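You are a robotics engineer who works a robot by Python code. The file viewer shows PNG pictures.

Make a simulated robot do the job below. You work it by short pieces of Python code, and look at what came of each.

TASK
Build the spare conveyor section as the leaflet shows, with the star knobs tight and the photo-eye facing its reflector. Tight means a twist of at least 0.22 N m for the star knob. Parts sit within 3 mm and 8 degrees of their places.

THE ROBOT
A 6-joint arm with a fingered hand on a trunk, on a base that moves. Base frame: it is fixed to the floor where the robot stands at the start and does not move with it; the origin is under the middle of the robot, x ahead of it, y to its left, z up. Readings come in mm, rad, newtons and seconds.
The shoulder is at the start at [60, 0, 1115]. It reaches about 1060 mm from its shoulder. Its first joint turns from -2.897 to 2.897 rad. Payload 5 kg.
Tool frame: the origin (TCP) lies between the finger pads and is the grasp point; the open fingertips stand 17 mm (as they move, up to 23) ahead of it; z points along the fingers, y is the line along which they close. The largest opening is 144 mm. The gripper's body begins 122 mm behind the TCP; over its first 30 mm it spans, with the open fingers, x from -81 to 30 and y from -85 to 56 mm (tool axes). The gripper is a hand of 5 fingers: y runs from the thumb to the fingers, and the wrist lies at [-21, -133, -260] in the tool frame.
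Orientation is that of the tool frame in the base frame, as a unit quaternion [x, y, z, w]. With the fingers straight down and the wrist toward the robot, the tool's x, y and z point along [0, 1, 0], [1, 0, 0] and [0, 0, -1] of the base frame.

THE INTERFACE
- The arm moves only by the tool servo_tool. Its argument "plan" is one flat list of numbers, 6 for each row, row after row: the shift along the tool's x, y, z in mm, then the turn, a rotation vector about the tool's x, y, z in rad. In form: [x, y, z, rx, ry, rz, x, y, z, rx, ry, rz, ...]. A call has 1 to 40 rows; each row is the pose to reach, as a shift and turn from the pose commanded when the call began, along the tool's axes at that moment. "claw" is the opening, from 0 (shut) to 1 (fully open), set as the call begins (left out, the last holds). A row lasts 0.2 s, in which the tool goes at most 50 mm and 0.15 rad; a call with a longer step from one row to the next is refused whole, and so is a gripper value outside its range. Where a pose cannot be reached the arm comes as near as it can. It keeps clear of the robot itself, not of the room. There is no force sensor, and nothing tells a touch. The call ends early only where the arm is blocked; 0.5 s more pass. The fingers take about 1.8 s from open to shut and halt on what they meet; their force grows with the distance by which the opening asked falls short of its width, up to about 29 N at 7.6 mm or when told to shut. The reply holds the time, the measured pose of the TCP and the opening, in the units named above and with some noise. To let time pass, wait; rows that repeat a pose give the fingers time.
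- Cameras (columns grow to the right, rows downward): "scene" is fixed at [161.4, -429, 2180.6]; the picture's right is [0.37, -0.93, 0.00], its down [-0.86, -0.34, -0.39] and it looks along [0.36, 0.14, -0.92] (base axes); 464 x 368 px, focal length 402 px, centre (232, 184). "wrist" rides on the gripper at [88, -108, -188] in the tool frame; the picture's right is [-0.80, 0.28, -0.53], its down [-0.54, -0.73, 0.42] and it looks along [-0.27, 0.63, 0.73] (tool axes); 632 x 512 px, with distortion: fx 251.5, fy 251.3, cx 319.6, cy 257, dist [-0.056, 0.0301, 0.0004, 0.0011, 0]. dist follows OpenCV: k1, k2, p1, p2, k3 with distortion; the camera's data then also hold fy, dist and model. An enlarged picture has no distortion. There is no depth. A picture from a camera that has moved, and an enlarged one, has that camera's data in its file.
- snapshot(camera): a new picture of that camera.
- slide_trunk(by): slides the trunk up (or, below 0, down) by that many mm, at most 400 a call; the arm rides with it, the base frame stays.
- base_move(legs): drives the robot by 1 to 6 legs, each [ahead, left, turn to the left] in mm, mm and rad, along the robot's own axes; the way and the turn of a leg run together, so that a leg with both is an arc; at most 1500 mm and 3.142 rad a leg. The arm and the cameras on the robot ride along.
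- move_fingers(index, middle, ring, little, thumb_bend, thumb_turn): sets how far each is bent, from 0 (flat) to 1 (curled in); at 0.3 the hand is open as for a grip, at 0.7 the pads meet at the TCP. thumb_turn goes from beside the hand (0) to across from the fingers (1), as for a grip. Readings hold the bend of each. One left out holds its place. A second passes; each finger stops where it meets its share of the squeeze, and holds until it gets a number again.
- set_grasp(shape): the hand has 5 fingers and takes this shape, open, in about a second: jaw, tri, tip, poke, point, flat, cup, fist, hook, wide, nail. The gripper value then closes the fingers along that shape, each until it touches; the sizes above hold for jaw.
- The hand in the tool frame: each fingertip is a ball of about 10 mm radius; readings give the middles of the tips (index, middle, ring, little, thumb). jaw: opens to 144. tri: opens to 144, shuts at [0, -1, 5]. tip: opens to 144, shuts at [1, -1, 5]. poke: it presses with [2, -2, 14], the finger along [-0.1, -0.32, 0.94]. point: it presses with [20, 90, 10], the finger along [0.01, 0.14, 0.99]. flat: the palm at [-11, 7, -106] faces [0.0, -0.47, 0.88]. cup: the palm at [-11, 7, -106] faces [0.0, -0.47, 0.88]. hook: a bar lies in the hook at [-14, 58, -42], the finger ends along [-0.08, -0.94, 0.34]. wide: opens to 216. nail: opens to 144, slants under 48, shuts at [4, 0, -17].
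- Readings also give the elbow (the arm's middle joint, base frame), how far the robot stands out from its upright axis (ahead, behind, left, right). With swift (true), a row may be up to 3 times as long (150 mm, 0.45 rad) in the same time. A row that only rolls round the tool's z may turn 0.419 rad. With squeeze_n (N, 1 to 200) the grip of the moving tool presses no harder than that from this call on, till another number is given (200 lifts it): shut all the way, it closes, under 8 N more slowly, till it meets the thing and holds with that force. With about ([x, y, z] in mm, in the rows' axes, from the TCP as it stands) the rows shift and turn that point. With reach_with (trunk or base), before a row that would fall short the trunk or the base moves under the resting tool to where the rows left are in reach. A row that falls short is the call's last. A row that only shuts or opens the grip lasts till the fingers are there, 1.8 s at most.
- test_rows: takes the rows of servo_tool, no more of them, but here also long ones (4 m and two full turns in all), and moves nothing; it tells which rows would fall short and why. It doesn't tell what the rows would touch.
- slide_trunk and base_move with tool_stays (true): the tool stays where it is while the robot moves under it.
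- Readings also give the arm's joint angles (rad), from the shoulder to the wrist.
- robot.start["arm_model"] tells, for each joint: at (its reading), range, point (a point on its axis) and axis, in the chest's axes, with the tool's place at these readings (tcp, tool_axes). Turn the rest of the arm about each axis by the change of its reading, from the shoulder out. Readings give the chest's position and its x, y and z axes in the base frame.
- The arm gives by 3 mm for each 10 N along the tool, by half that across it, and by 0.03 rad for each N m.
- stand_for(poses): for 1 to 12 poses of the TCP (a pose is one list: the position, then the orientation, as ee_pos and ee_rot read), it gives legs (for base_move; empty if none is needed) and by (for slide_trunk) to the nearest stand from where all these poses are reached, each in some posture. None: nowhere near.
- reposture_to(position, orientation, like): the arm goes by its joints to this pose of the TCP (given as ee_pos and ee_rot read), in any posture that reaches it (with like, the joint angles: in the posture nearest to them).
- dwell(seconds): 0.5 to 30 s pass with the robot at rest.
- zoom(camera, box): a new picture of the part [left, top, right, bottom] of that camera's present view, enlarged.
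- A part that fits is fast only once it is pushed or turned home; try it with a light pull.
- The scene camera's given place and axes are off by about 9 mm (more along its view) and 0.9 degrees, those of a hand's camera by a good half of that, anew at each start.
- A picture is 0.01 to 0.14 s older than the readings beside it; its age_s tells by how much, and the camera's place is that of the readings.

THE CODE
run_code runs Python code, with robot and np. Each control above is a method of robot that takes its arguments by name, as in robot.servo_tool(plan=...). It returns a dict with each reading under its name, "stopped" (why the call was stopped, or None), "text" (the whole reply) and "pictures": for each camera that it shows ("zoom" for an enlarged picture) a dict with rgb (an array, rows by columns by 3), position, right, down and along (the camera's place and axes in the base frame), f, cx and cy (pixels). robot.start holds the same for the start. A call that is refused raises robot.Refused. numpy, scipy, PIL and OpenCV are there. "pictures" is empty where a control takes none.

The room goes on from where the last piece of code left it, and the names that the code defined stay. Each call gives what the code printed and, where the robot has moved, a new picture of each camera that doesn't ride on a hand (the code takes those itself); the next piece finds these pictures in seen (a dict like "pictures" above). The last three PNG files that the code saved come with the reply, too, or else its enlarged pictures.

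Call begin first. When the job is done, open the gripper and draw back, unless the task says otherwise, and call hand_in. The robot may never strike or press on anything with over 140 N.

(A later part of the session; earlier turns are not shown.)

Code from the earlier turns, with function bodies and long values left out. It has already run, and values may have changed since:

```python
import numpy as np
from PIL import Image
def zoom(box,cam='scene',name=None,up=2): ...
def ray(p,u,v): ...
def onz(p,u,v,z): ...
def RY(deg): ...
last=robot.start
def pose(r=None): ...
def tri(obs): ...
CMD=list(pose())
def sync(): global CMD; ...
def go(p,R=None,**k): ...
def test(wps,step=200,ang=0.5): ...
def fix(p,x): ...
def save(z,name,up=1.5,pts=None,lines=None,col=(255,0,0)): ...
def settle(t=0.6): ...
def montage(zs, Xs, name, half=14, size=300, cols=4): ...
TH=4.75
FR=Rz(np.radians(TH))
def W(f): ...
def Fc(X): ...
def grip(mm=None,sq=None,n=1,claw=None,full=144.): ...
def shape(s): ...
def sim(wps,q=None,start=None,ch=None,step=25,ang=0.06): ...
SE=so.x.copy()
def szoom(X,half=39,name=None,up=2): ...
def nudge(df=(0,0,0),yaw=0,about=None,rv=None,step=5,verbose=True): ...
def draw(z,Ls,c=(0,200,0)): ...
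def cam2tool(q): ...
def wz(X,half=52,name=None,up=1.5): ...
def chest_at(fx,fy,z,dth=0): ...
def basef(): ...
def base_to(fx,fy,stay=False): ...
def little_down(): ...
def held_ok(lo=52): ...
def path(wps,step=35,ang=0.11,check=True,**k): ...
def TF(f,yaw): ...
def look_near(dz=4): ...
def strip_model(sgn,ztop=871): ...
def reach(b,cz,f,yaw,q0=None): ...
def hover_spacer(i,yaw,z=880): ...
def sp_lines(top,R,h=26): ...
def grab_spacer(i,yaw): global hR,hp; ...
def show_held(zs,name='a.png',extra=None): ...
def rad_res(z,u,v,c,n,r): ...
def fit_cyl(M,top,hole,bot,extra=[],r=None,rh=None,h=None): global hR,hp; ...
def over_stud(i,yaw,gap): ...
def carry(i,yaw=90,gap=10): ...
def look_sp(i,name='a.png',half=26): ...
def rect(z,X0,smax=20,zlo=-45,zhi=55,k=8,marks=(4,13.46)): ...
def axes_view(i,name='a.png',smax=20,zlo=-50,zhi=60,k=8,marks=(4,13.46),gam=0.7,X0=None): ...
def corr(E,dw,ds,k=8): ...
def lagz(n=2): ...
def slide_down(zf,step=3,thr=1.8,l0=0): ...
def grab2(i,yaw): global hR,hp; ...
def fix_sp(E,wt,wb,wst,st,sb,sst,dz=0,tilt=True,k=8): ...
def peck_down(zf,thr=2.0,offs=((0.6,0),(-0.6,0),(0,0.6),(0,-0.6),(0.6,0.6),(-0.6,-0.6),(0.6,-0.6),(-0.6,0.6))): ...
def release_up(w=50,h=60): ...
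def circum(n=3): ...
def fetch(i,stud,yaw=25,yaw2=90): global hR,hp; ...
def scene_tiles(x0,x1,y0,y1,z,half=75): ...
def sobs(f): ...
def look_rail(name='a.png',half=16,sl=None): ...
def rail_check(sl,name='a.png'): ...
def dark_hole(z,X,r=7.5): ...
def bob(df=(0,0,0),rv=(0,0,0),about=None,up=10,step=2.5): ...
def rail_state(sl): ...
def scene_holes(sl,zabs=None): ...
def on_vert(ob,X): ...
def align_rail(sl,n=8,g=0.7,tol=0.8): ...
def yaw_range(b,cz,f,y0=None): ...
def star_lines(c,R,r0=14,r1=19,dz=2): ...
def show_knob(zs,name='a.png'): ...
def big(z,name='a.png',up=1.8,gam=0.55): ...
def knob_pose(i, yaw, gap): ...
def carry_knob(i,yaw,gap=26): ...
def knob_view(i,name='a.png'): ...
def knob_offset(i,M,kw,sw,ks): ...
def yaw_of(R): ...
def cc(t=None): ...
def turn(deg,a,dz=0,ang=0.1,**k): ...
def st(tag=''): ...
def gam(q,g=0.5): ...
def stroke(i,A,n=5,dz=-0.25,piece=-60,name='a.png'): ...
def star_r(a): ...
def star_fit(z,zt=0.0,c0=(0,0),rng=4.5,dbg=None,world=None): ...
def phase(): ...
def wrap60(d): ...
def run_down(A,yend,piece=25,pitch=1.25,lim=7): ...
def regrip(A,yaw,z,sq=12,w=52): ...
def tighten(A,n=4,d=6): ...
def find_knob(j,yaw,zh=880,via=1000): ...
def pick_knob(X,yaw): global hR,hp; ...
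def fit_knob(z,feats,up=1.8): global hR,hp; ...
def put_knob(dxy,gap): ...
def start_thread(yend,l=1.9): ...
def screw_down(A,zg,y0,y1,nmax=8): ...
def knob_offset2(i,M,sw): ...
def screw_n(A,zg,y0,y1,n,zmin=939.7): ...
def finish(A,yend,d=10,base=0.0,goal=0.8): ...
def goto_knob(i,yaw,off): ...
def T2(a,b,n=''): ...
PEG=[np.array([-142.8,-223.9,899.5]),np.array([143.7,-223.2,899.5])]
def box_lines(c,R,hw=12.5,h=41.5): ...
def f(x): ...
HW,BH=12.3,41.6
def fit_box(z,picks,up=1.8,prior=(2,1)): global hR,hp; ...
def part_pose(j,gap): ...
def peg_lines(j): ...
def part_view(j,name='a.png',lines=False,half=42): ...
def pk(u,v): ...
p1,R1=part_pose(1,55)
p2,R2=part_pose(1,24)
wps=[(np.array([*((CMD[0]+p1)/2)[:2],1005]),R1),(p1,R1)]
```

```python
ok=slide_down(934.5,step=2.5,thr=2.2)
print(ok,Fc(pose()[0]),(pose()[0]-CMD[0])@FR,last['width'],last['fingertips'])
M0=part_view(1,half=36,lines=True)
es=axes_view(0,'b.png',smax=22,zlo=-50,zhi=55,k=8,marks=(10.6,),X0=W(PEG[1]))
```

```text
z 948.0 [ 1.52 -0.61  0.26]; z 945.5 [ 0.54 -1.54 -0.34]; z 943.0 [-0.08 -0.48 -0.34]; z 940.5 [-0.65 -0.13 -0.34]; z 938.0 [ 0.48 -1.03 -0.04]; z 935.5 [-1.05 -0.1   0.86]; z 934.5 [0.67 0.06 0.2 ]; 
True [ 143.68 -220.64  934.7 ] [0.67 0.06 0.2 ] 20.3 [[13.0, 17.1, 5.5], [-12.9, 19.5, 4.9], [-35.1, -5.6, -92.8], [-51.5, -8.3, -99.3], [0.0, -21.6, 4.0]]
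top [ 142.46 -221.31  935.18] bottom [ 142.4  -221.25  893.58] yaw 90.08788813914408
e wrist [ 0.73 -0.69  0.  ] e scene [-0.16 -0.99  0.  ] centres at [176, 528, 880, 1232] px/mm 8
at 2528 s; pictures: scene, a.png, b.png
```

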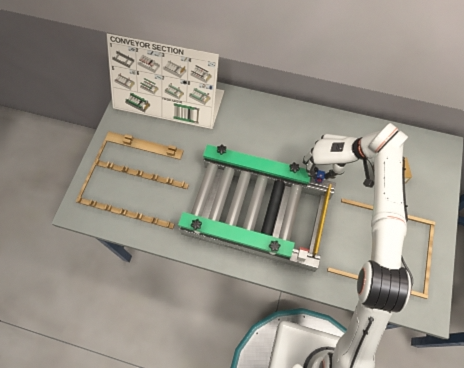

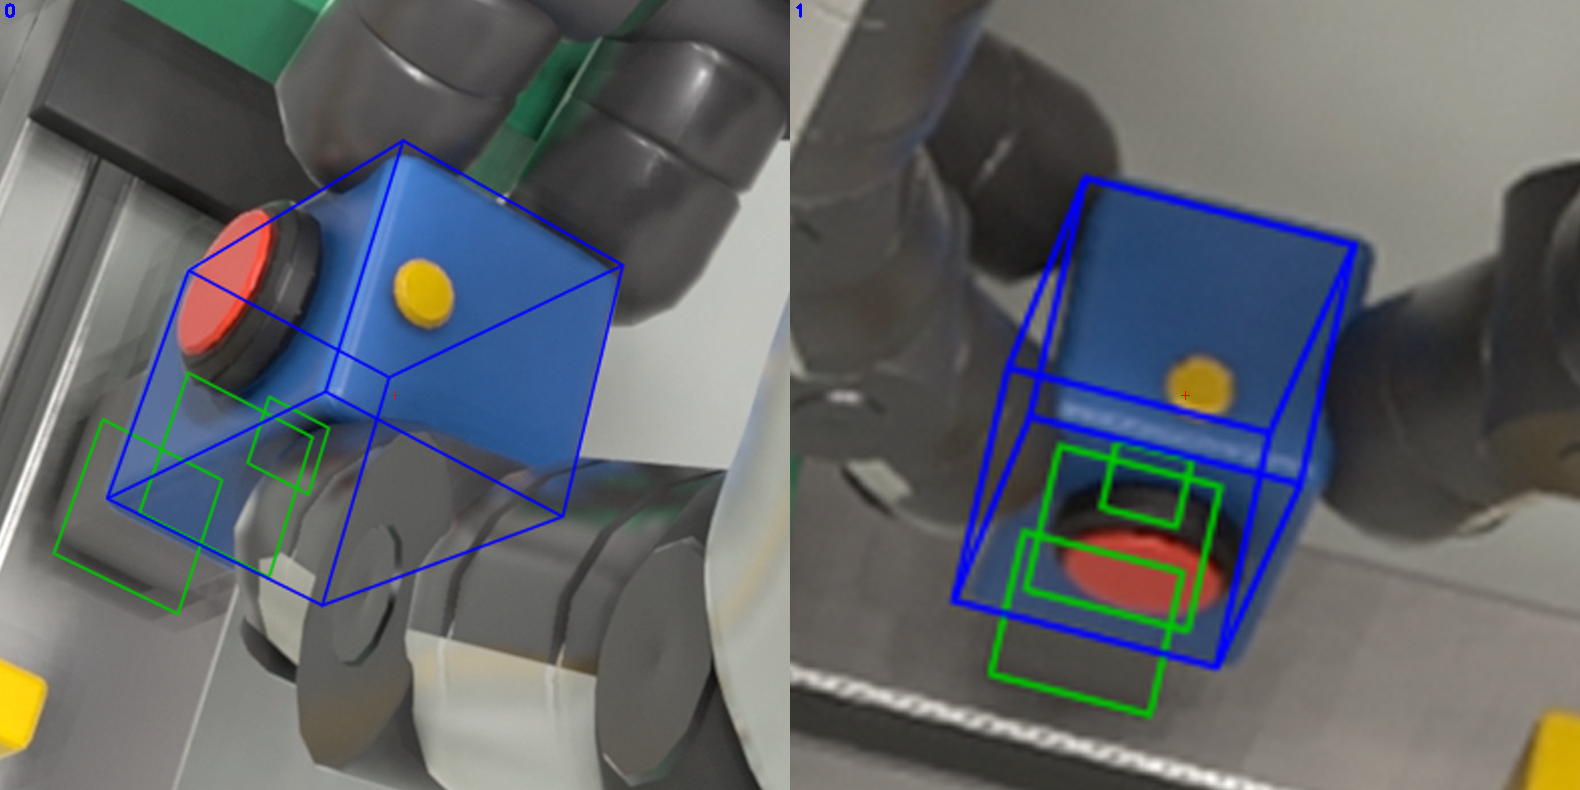

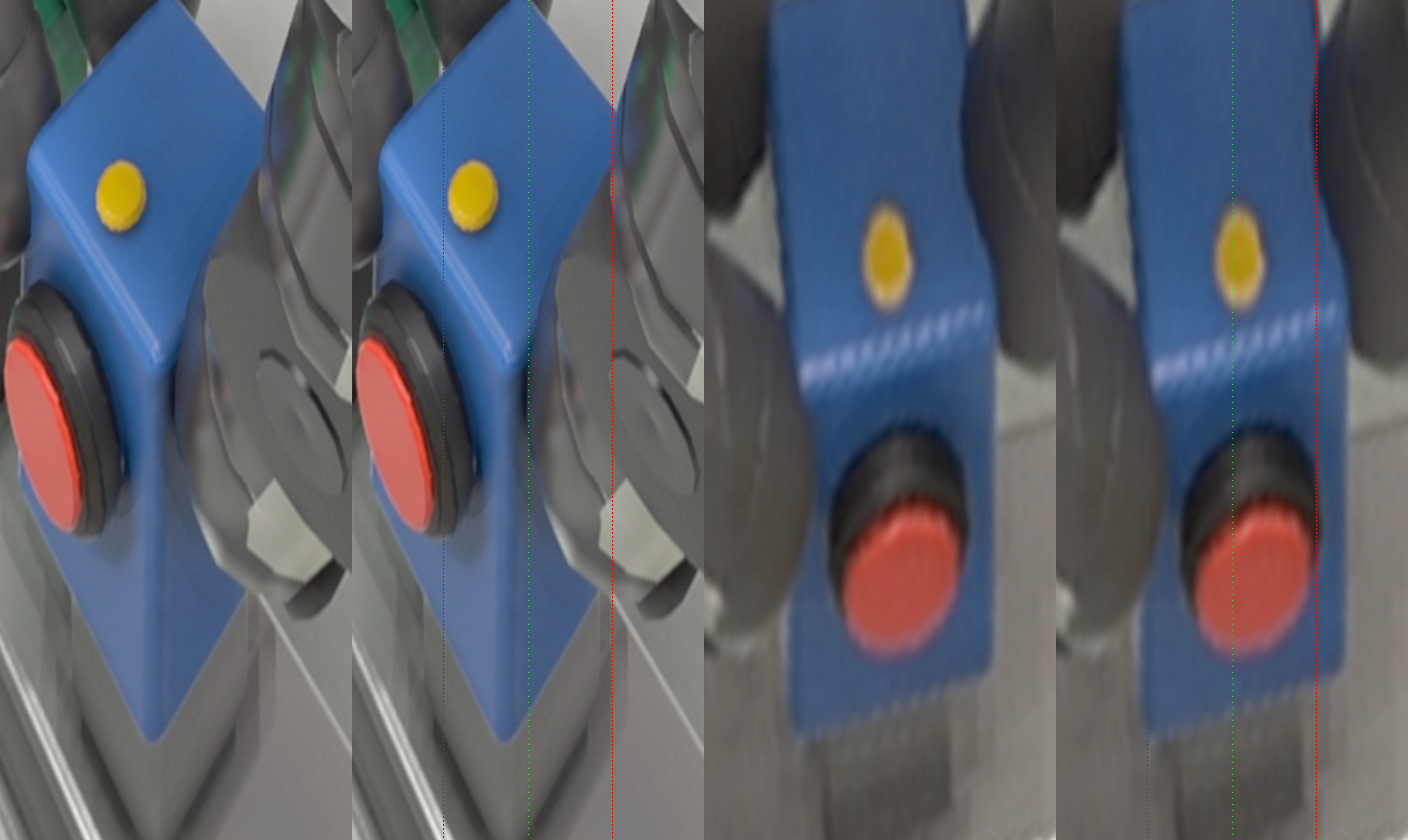

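```python
for dz in (-2.5,-2.5,-2,-1.5,-1.5):
    nudge([0,0,dz],step=2.5,verbose=False); l=lagz(3); print(CMD[0][2],l,last['width'])
    if l[2]>4.2: break
es=axes_view(0,'b.png',smax=22,zlo=-55,zhi=50,k=8,marks=(10.6,),X0=W(PEG[1]))
```

```text
932.0 [0.77 0.45 0.3 ] 19.2
929.5 [ 0.53 -0.43  1.2 ] 19.2
927.5 [ 0.41 -0.32  2.87] 20.1
926.0 [0.95 0.94 3.2 ] 20.5
924.5 [0.72 0.66 4.5 ] 20.5
e wrist [ 0.73 -0.69  0.  ] e scene [-0.16 -0.99  0.  ] centres at [176, 528, 880, 1232] px/mm 8
at 2538 s; pictures: scene, b.png
```

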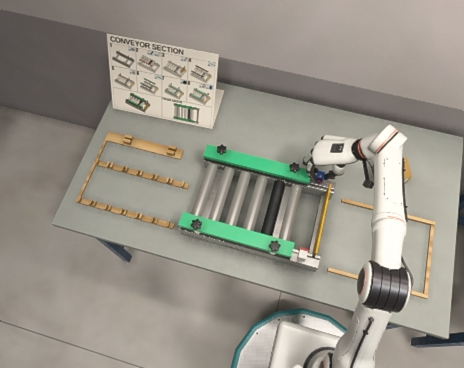

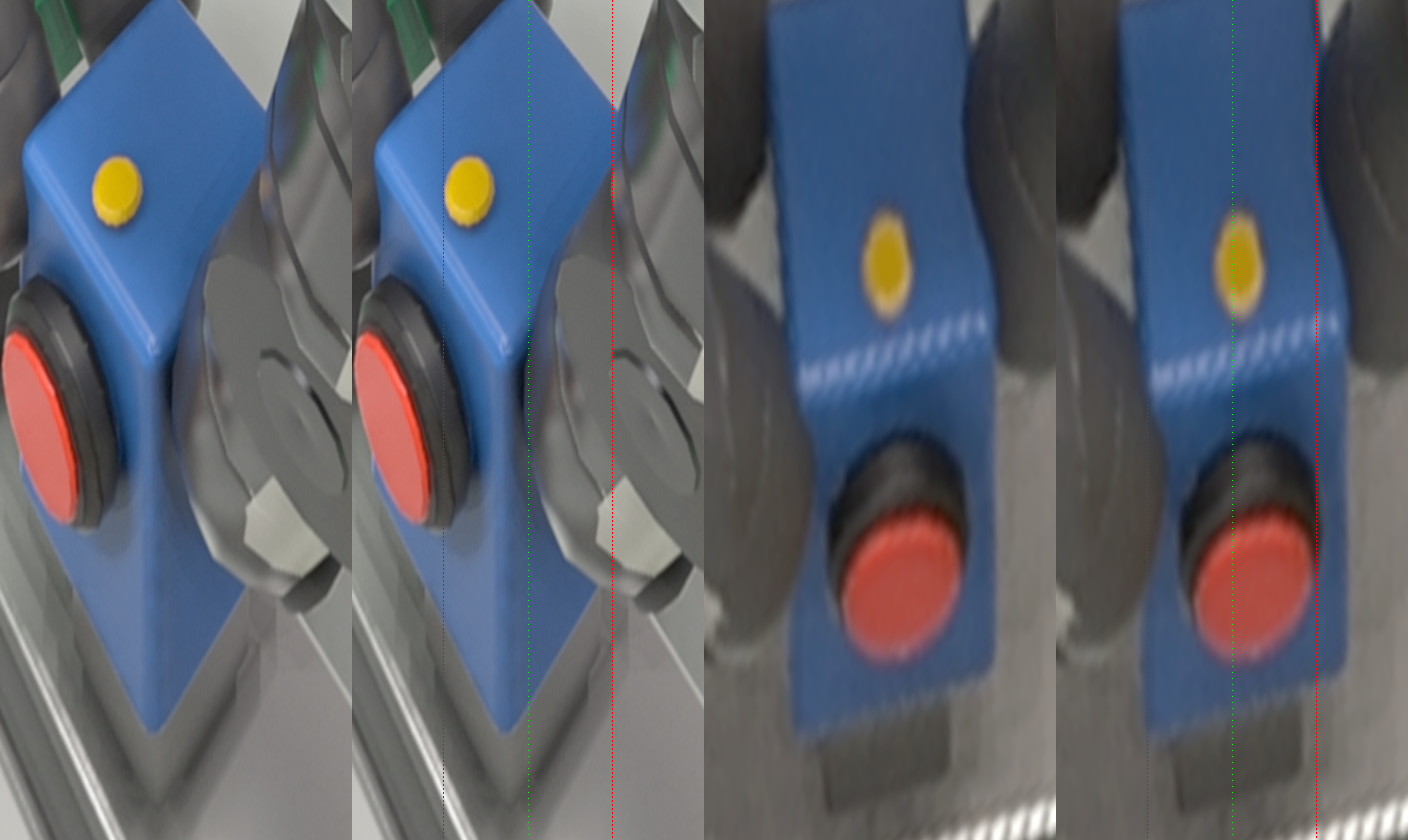

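```python
nudge([0,0,4.5],step=3,verbose=False); print(lagz(2))
grip(30,n=4)
nudge([0,0,12],step=3); 
grip(44,n=3)
nudge([0,0,35],step=8)
M0=part_view(1,half=42)
```

```text
[0.94 0.84 0.35]
grip w 28.3 tips [[11.3, 22.5, 4.6], [-12.6, 22.5, 5.0], [-35.1, -9.7, -78.9], [-51.3, -13.4, -88.2], [0.2, -26.1, 4.3]] bend [0.63, 0.63, 0.95, 0.97, 0.62, 1.0]
moved [-0.73 -0.34 11.3 ] [ 0.   -0.    0.23] at [ 142.17 -220.71  941.  ] lag [-0.84 -0.02  0.  ] w 28.3
grip w 41.2 tips [[13.2, 32.5, 6.5], [-12.5, 32.5, 5.2], [-34.5, -9.5, -78.3], [-51.3, -11.2, -88.3], [0.3, -32.7, 4.4]] bend [0.58, 0.58, 0.95, 0.96, 0.58, 1.0]
moved [ 0.41  1.37 34.7 ] [0. 0. 0.] at [ 142.59 -219.34  975.6 ] lag [-0.42  1.35 -0.4 ] w 41.2
top [ 142.82 -221.34  976.2 ] bottom [ 142.85 -221.18  934.6 ] yaw 90.12078688047683
at 2547 s; pictures: scene, a.png
```

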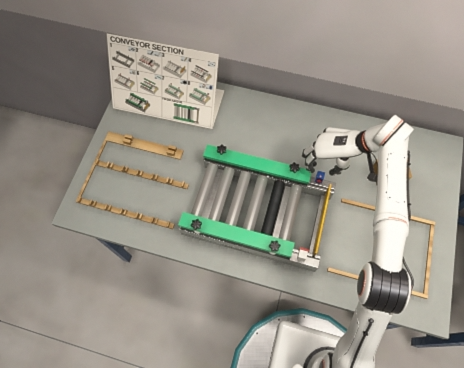

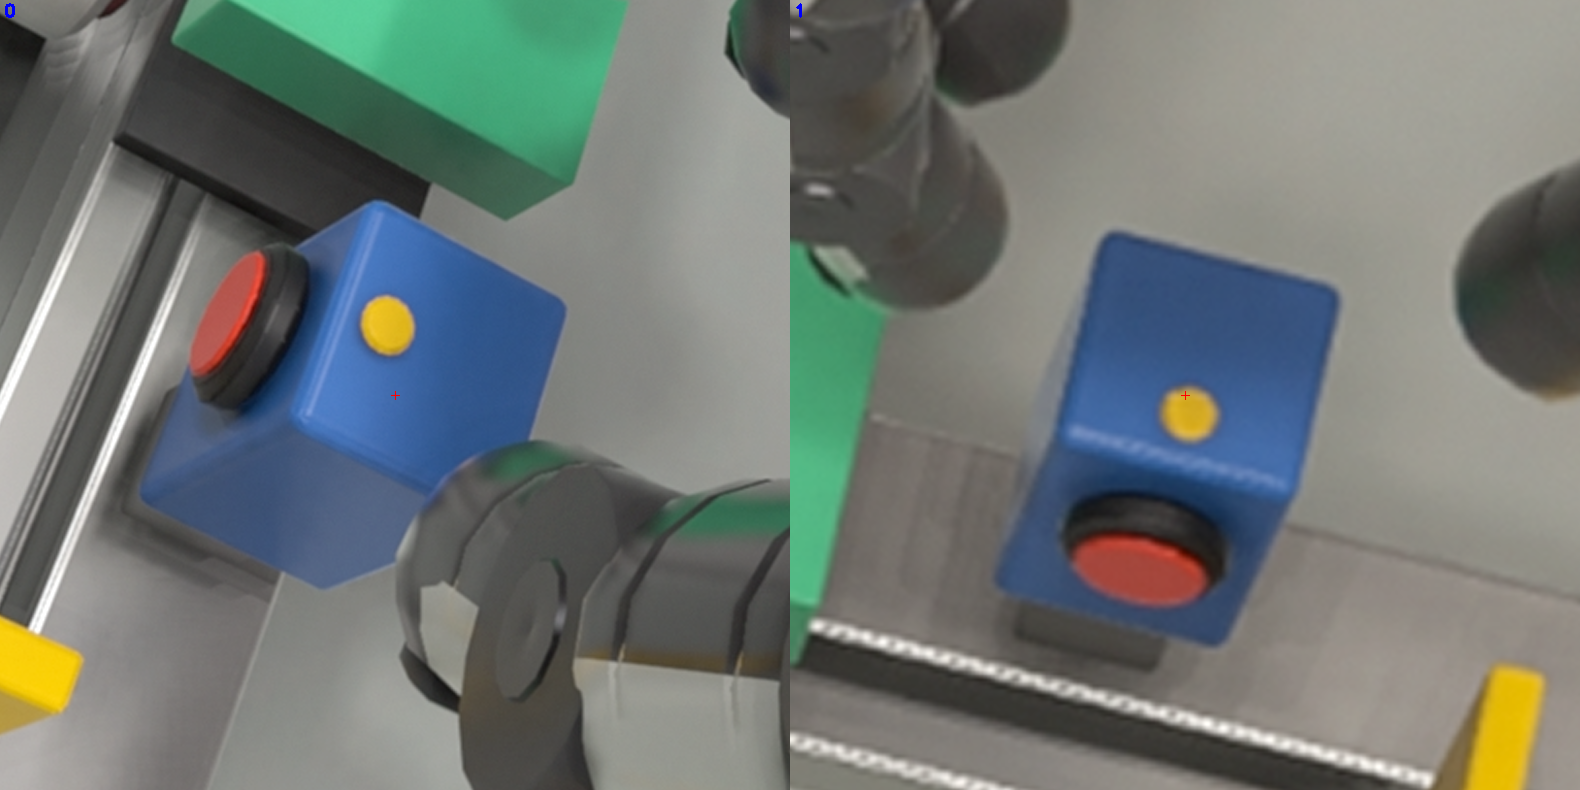

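```python
for nm,a,b in [('block bot --',(121,512),(1155,671)),('part top --',(298,420),(1288,492)),('part top -+',(377,200),(1062,435)),('part top ++',(567,305),(1108,229)),('part bot --',(138,497),(1224,650)),('led',(388,325),(1190,412))]:
    X,r=tri([pk(*a),pk(*b)]); print(nm,Fc(X),r)
nudge([0,0,40],step=20,verbose=False)
shape('poke'); settle(1.0); tipv=np.mean([settle(0.5)['fingertips'][0] for k in range(2)],0); print(tipv)
Rr=CMD[1]
tgt=W([144.3,-222.0,931+10+9])-Rr@tipv
go(tgt+[0,0,15],Rr,step=20,verbose=False); go(tgt,Rr,step=5,verbose=False); settle(0.5)
p,R_=pose(); print('tip',Fc(p+R_@np.array(last['fingertips'][0])))
M0=part_view(1,half=42)
```

```text
block bot -- [ 134.64 -230.63  870.2 ] [0.25 0.25]
part top -- [ 130.   -234.94  931.43] [0.17 0.17]
part top -+ [ 129.55 -210.82  932.46] [0.2 0.2]
part top ++ [ 154.45 -210.71  931.61] [0.04 0.04]
part bot -- [ 129.23 -235.42  891.86] [0.45 0.45]
led [ 134.8  -223.07  934.1 ] [0.03 0.03]
poke 0.0 [[1.8, 7.2, 6.5], [-12.7, -5.5, -63.8], [-34.8, -9.6, -70.6], [-53.5, -13.4, -79.5], [14.1, -0.9, -55.1]] [0.66, 0.92, 0.92, 0.93, 1.0, 0.96]
[2.8 0.4 5.1]
tip [ 143.13 -221.9   951.72]
top [ 147.3  -223.48  958.1 ] bottom [ 147.18 -223.68  916.5 ] yaw 90.10970785180643
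at 2554 s; pictures: scene, a.png
```

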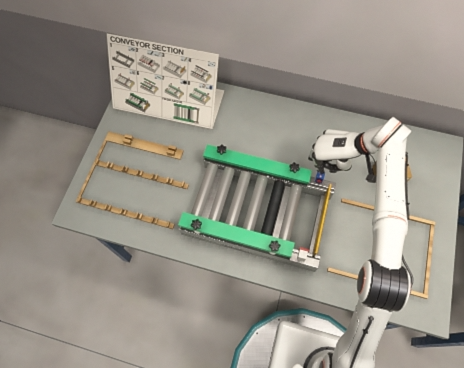

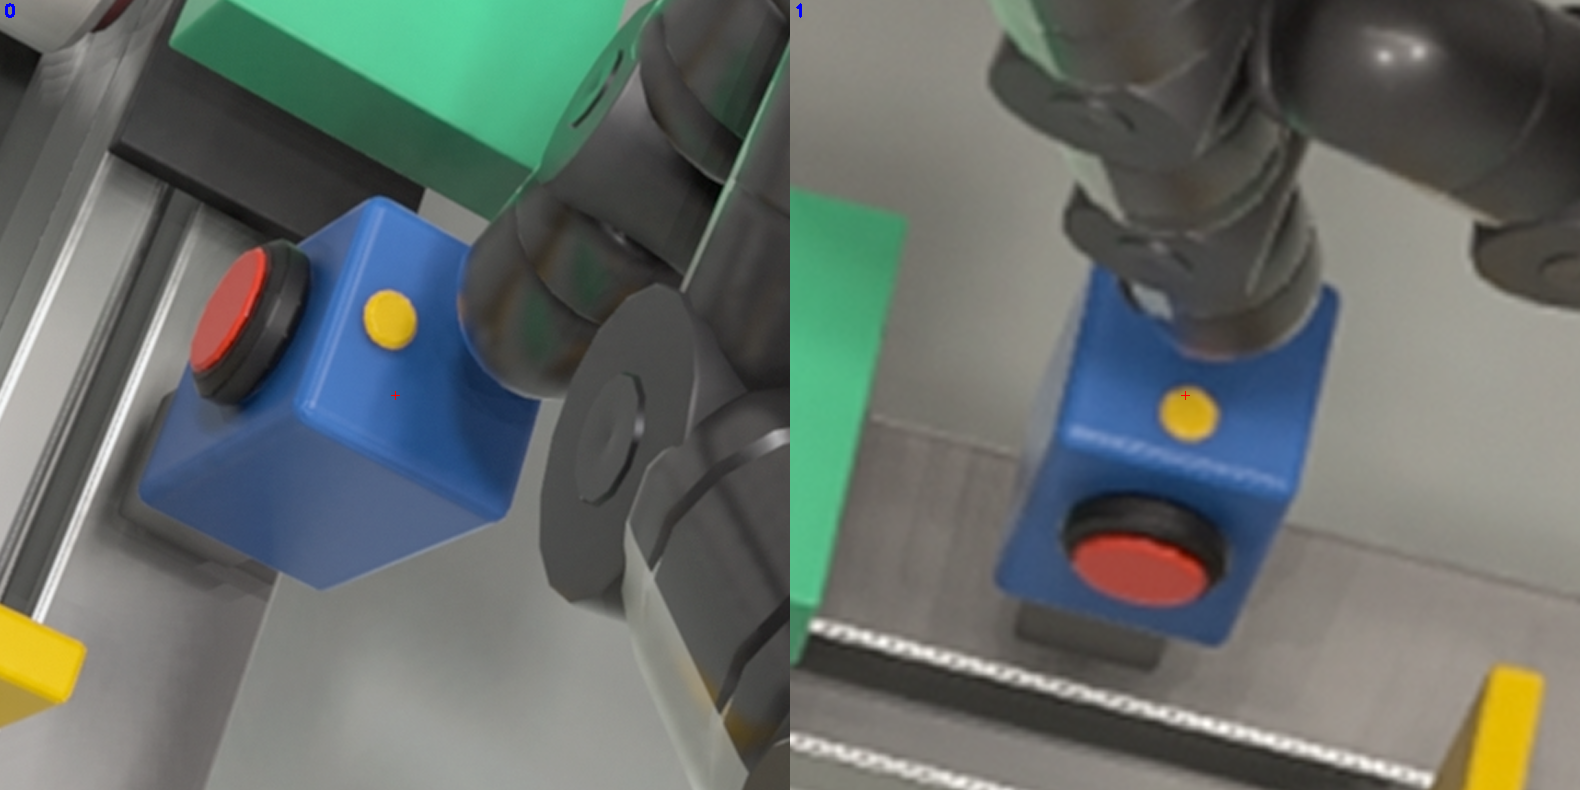

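```python
zb=szoom(W(PEG[1])+[0,0,15],28)
for k in range(7):
    nudge([0,0,-2.5],step=3,verbose=False); p,R_=pose(); l=(p-CMD[0])@FR
    print(round(CMD[0][2],1),l,'tip',Fc(p+R_@np.array(last['fingertips'][0])))
    if l[2]>6.5: break
zp=szoom(W(PEG[1])+[0,0,15],28)
nudge([0,0,12],step=4,verbose=False); nudge([0,0,70],step=25)
za=szoom(W(PEG[1])+[0,0,15],28)
montage([gam(q,0.8) for q in (zb,zp,za)],[W(PEG[1])+[0,0,15]]*3,'a.png',half=32,size=520,cols=3);
```

```text
952.6 [ 0.61 -0.31  0.72] tip [ 144.9  -222.35  948.22]
950.1 [0.6  0.79 2.32] tip [ 144.89 -221.24  947.32]
947.6 [0.9  0.77 2.22] tip [ 145.19 -221.27  944.72]
945.1 [0.22 1.02 3.32] tip [ 144.22 -220.9   944.52]
942.6 [0.43 1.11 4.72] tip [ 144.4  -221.59  943.01]
940.1 [1.12 0.95 7.32] tip [ 145.1  -221.74  943.11]
moved [-1.04 -1.62 69.8 ] [0. 0. 0.] at [ 148.21 -222.92 1022.9 ] lag [ 1.11 -0.35  0.82] w 0.0
at 2563 s; pictures: scene, a.png
```

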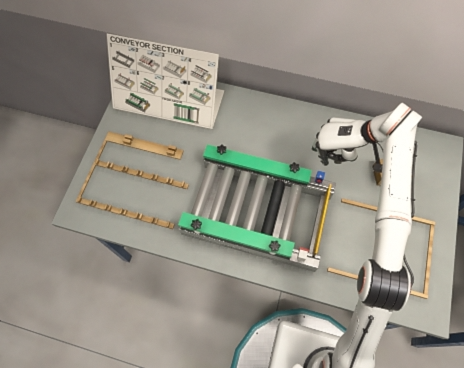

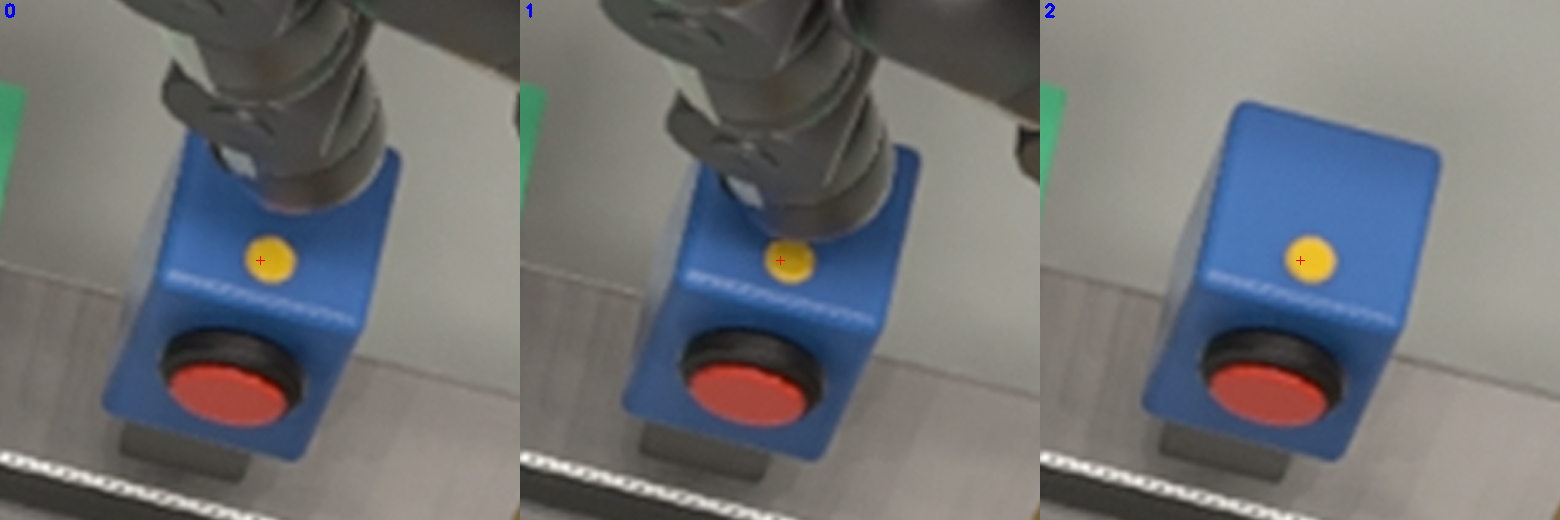

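```python
nudge([0,-20,40],step=25,verbose=False)
shape('jaw'); grip(claw=1.0,n=2)
wps=[(W([80,-330,1080]),RY(TH+75)),(W([30,-450,1080]),RY(TH+45))]
print(sim(wps)[0],test(wps))
path(wps,step=35); settle(0.5)
zt=fix(zoom([165,125,350,280],cam='scene'),SE); save(zt,'a.png',2.6)
z=zoom([115,85,215,130],cam='scene'); save(z,'b.png',2.4)
z=zoom([275,160,345,275],cam='scene'); save(z,'c.png',2.4)
```

```text
jaw 135.4 [[8.2, 76.5, 5.8], [-15.8, 76.8, 6.3], [-38.5, 70.4, 2.3], [-61.2, 67.3, -20.2], [-0.1, -79.2, 3.9]] [0.32, 0.33, 0.36, 0.41, 0.33, 0.98]
grip w 137.7 tips [[8.4, 75.0, 6.0], [-15.3, 82.1, 6.1], [-39.5, 82.5, -0.1], [-61.1, 80.4, -27.2], [0.0, -83.1, 2.4]] bend [0.32, 0.3, 0.3, 0.3, 0.33, 0.97]
True every row is in reach
fingertips at the last pose, as now bent (base frame): [[731.0, -657.0, 1074.0], [754.0, -667.0, 1074.0], [772.0, -682.0, 1080.0], [787.0, -698.0, 1107.0], [635.0, -783.0, 1077.0]]
t 2570.1 p [ 689.1 -718.9 1080.7] yaw 49.8 err [0.5  0.69 0.7 ] [0.   0.   0.01] w 137.7 q [ 0.39 -0.04  1.64  0.15  1.55 -1.71] chest z 957.0
at 2574 s; pictures: scene, a.png, b.png, c.png
```

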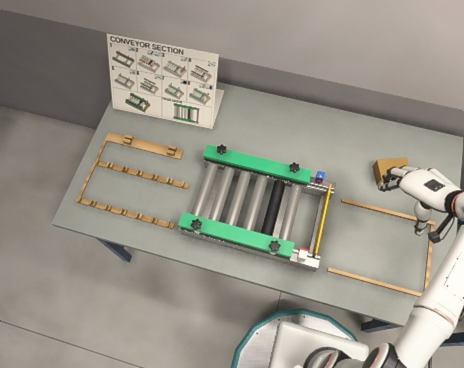

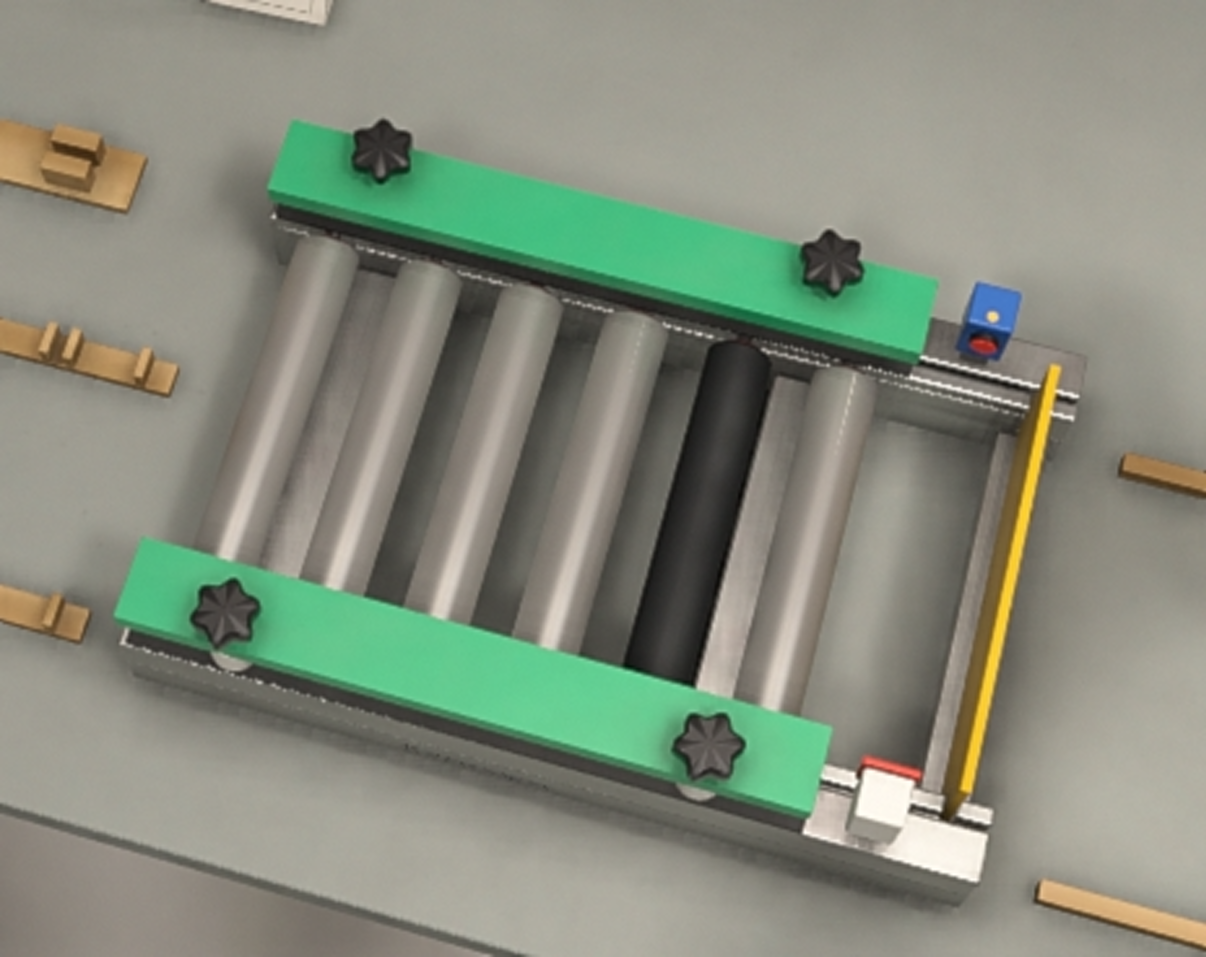

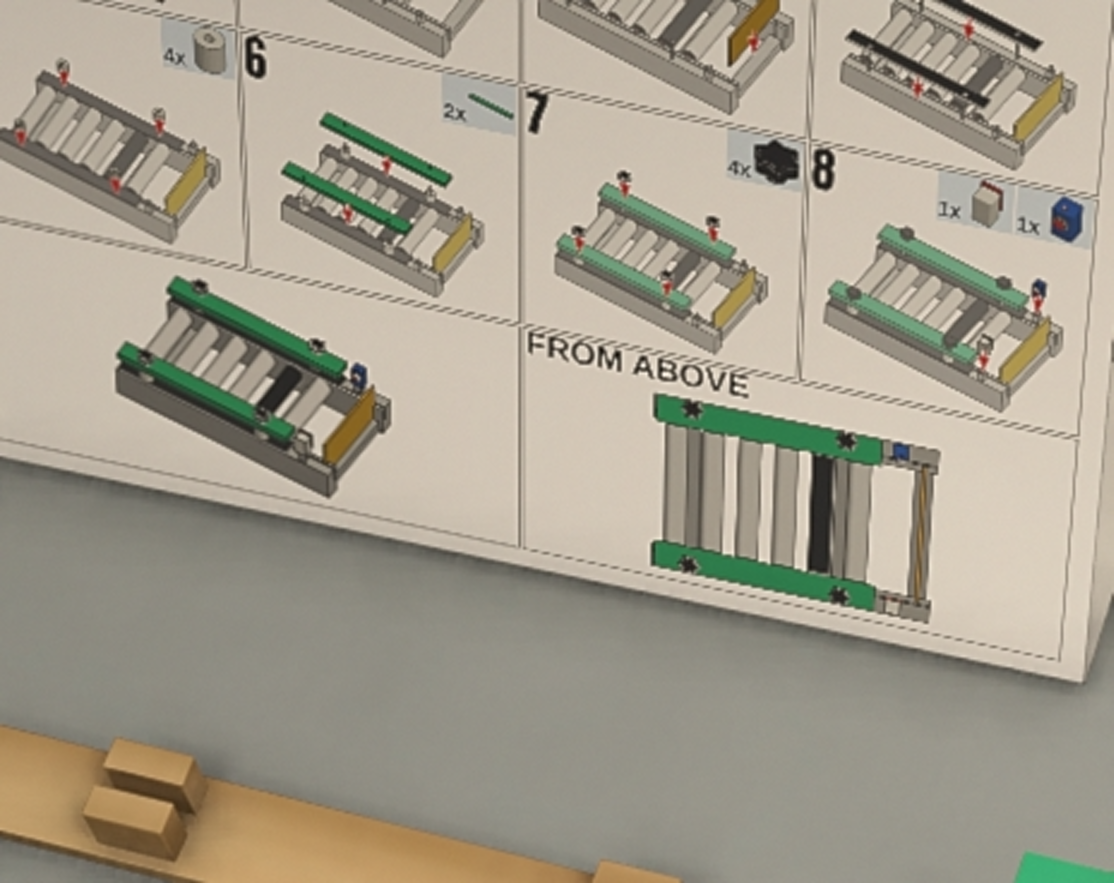

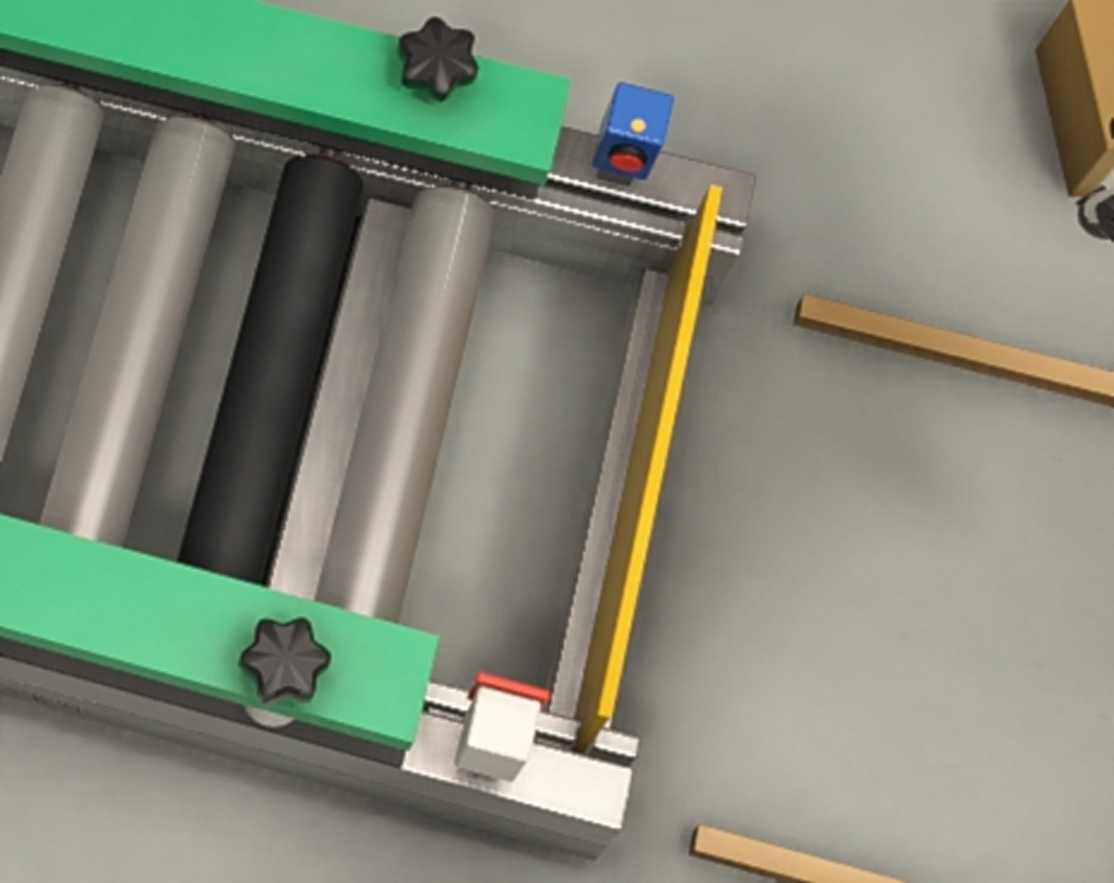

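```python
s0=robot.start['pictures']['scene']['rgb']; s1=robot.snapshot(camera='scene')['pictures']['scene']['rgb']
im=np.hstack([s0,s1]); Image.fromarray(im).resize((im.shape[1]*2,im.shape[0]*2),Image.BICUBIC).save('a.png')
wps=[(W([0,-400,1010]),RY(TH+80))]
print(sim(wps)[0],test(wps))
path(wps,step=30); settle(0.6)
zs=[wz(W(PEG[j])+[0,0,0],50) for j in (0,1)]
print(Fc(zs[0]['position']))
out=[draw(gam(q,0.7),box_lines(W(PEG[j]+[0,0,31.5]),RY(TH+90),HW,BH),(0,0,255)) if False else gam(q,0.7) for j,q in enumerate(zs)]
M0=montage(out,[W(PEG[j])+[0,0,3] for j in (0,1)],'b.png',half=45,size=790,cols=2)
```

```text
True every row is in reach
fingertips at the last pose, as now bent (base frame): [[654.0, -597.0, 1004.0], [678.0, -592.0, 1004.0], [701.0, -593.0, 1010.0], [723.0, -598.0, 1037.0], [647.0, -755.0, 1007.0]]
t 2578.8 p [ 654.6 -671.1 1011.3] yaw 85.0 err [0.04 1.15 1.3 ] [-0.11  0.01  0.21] w 137.7 q [ 0.3   0.07  1.69  0.08  1.81 -2.34] chest z 957.0 
[-109.11 -486.93 1199.16]
at 2581 s; pictures: scene, a.png, b.png
```

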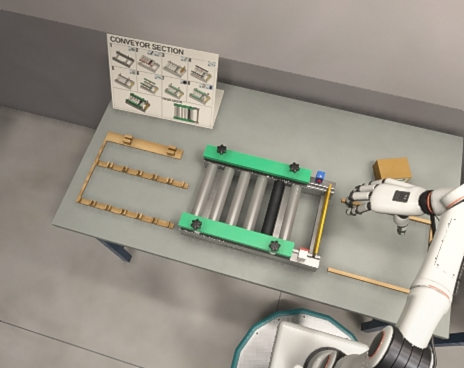

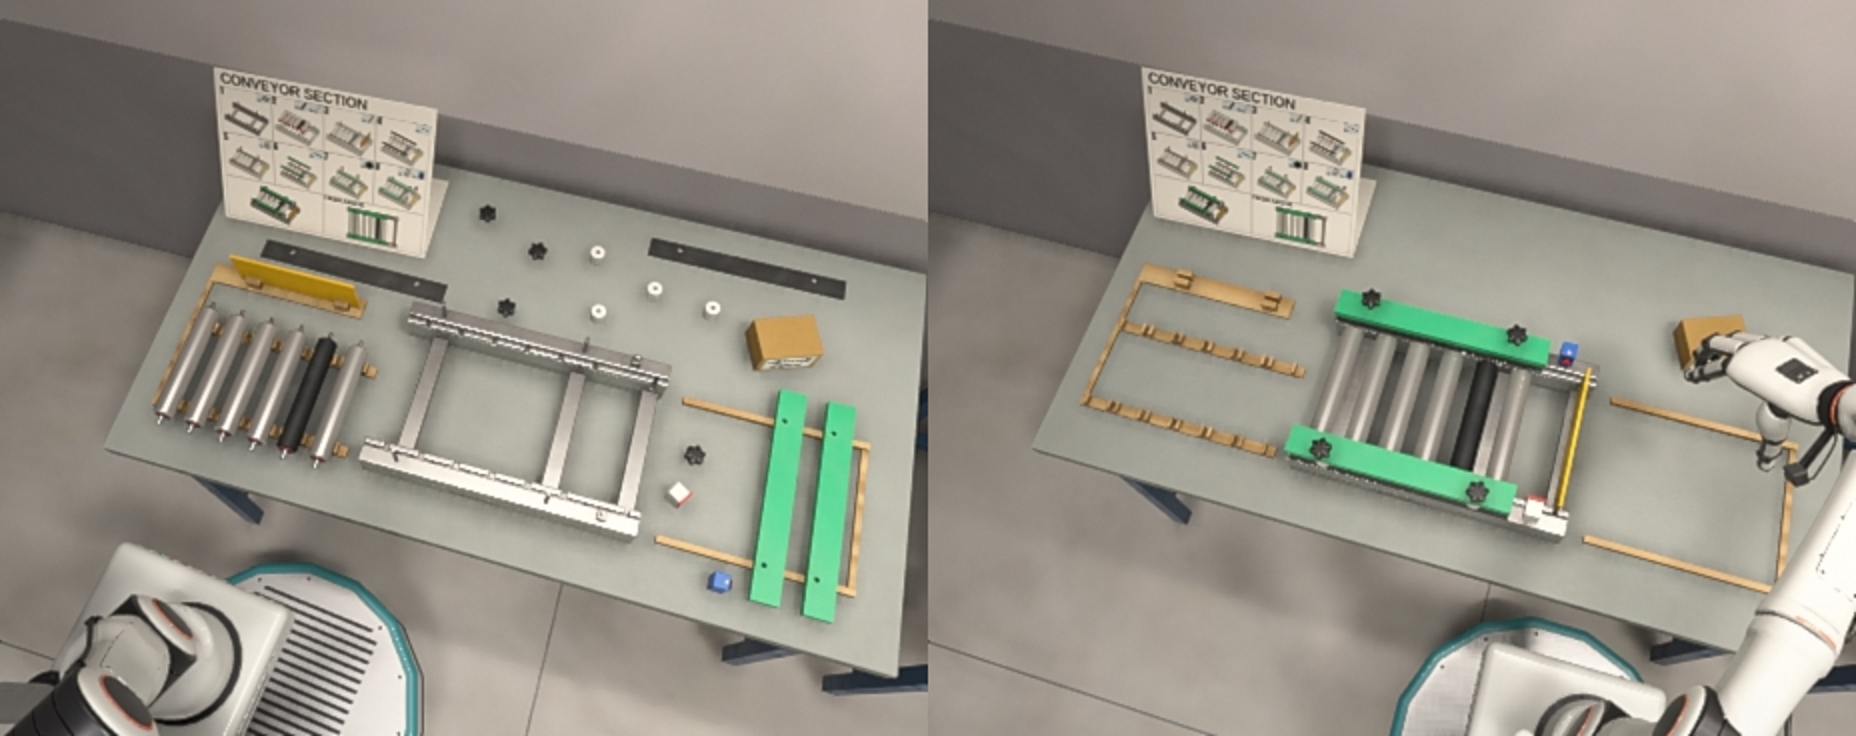

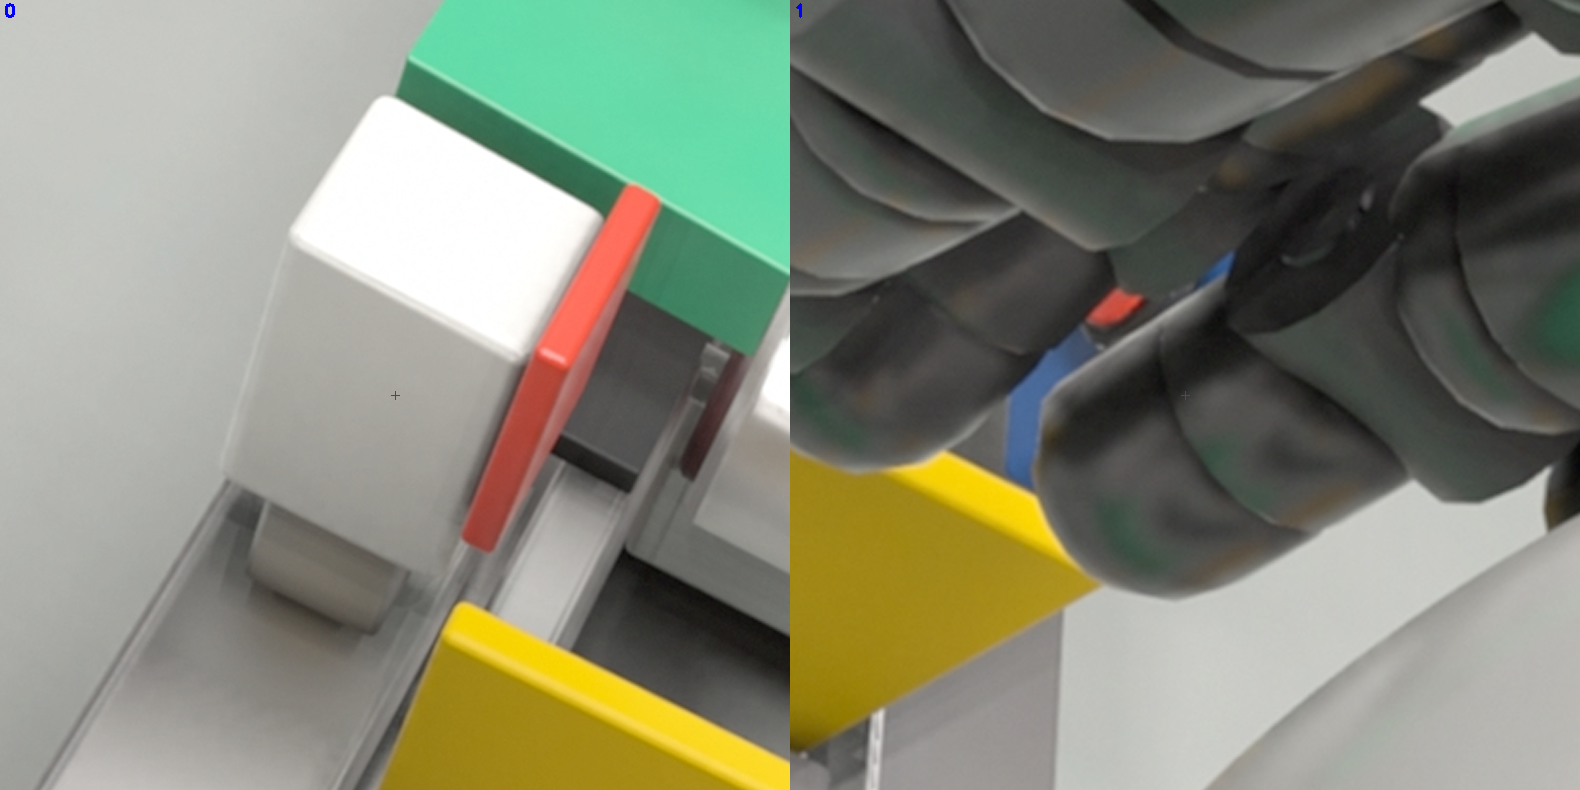

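```python
def onfy(p,u,v,fy):
    o,d=ray(p,u,v); of=Fc(o); df=d@FR; return of+df*(fy-of[1])/df[1]
B=[Fc(onz(*pk(*a),867)) for a in [(248,578),(372,635)]]; print('block foot',B)
fyb=np.mean([b[1] for b in B])
print('part bottom',[onfy(*pk(*a),fyb+7.65-12.4) for a in [(240,484),(420,573)]],'top',[onfy(*pk(*a),fyb+7.65-12.0) for a in [(295,242),(515,357)]])
wps=[(W([150,-390,1030]),RY(TH+100))]
print(sim(wps)[0],test(wps))
path(wps,step=30); settle(0.6)
z=wz(W(PEG[1]),50); print(Fc(z['position']))
M0=montage([gam(z,0.7)],[W(PEG[1])+[0,0,3]],'b.png',half=45,size=790,cols=1)
```

```text
block foot [array([-150.49, -229.35,  867.  ]), array([-135.71, -228.85,  867.  ])]
part bottom [array([-153.49, -233.85,  887.89]), array([-132.77, -233.85,  888.05])] top [array([-155.27, -233.45,  927.41]), array([-131.82, -233.45,  927.71])]
True every row is in reach
fingertips at the last pose, as now bent (base frame): [[777.0, -579.0, 1024.0], [798.0, -566.0, 1024.0], [820.0, -559.0, 1030.0], [842.0, -557.0, 1057.0], [825.0, -730.0, 1027.0]]
t 2584.9 p [ 800.3 -647.9 1029.2] yaw 104.7 err [-2.92  1.96 -0.8 ] [ 0.1   0.13 -0.05] w 137.7 q [ 0.19  0.69  0.78 -0.27  2.39 -2.69] chest z 958.3 
[  77.09 -507.29 1217.99]
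at 2587 s; pictures: scene, b.png
```

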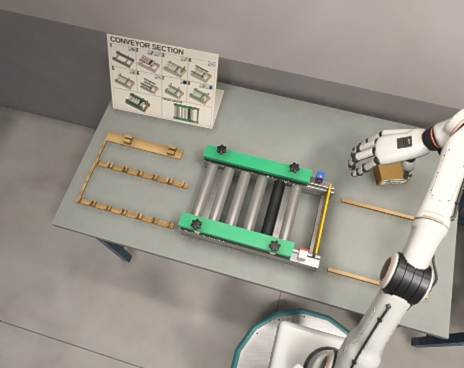

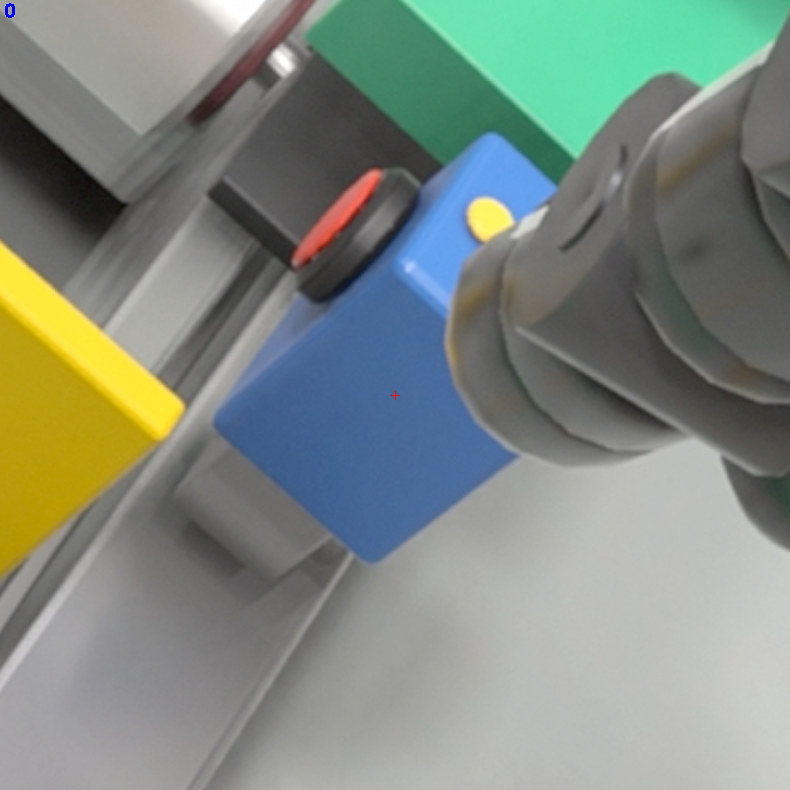

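```python
B=[Fc(onz(*pk(*a),867)) for a in [(173,496),(270,583)]]; print('block foot',B)
fyb=np.mean([b[1] for b in B])
print('part bottom',[onfy(*pk(*a),fyb+7.65-12.4) for a in [(222,436),(360,558)]],'top',[onfy(*pk(*a),fyb+7.65-12.0) for a in [(402,268)]])
wps=[(W([40,-430,1070]),RY(TH+70)),(W([0,-470,1090]),RY(TH+40))]
print(sim(wps)[0],test(wps))
path(wps,step=30); settle(0.6)
base_to(-680,-400); sync(); settle(2)
print(Fc(pose()[0]),last['width'])
zt=fix(zoom([165,125,350,280],cam='scene'),SE); save(zt,'a.png',2.4)
```

```text
block foot [array([ 135.47, -227.22,  867.  ]), array([ 151.25, -227.48,  867.  ])]
part bottom [array([ 132.69, -232.1 ,  887.34]), array([ 154.18, -232.1 ,  887.26])] top [array([ 131.27, -231.7 ,  927.8 ])]
True every row is in reach
fingertips at the last pose, as now bent (base frame): [[708.0, -683.0, 1084.0], [730.0, -695.0, 1084.0], [747.0, -711.0, 1090.0], [760.0, -729.0, 1117.0], [602.0, -800.0, 1087.0]]
t 2591.2 p [ 660.1 -741.3 1090.2] yaw 44.7 err [-0.26  0.71  0.2 ] [ 0.27 -0.24 -0.03] w 137.7 q [ 0.46 -0.13  1.71  0.15  1.56 -1.68] chest z 957.7 
[-25.2, -729.0, 0.096] None
t 2594.0 p [ 497.8 -756.3 1090.9] yaw 44.8 err [0. 0. 0.] [0. 0. 0.] w 137.7 q [ 0.46 -0.13  1.7   0.14  1.56 -1.69] chest z 957.3 
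base [-682.13 -400.27]
[-164.01 -469.91 1090.8 ] 137.7
at 2597 s; pictures: scene, a.png
```

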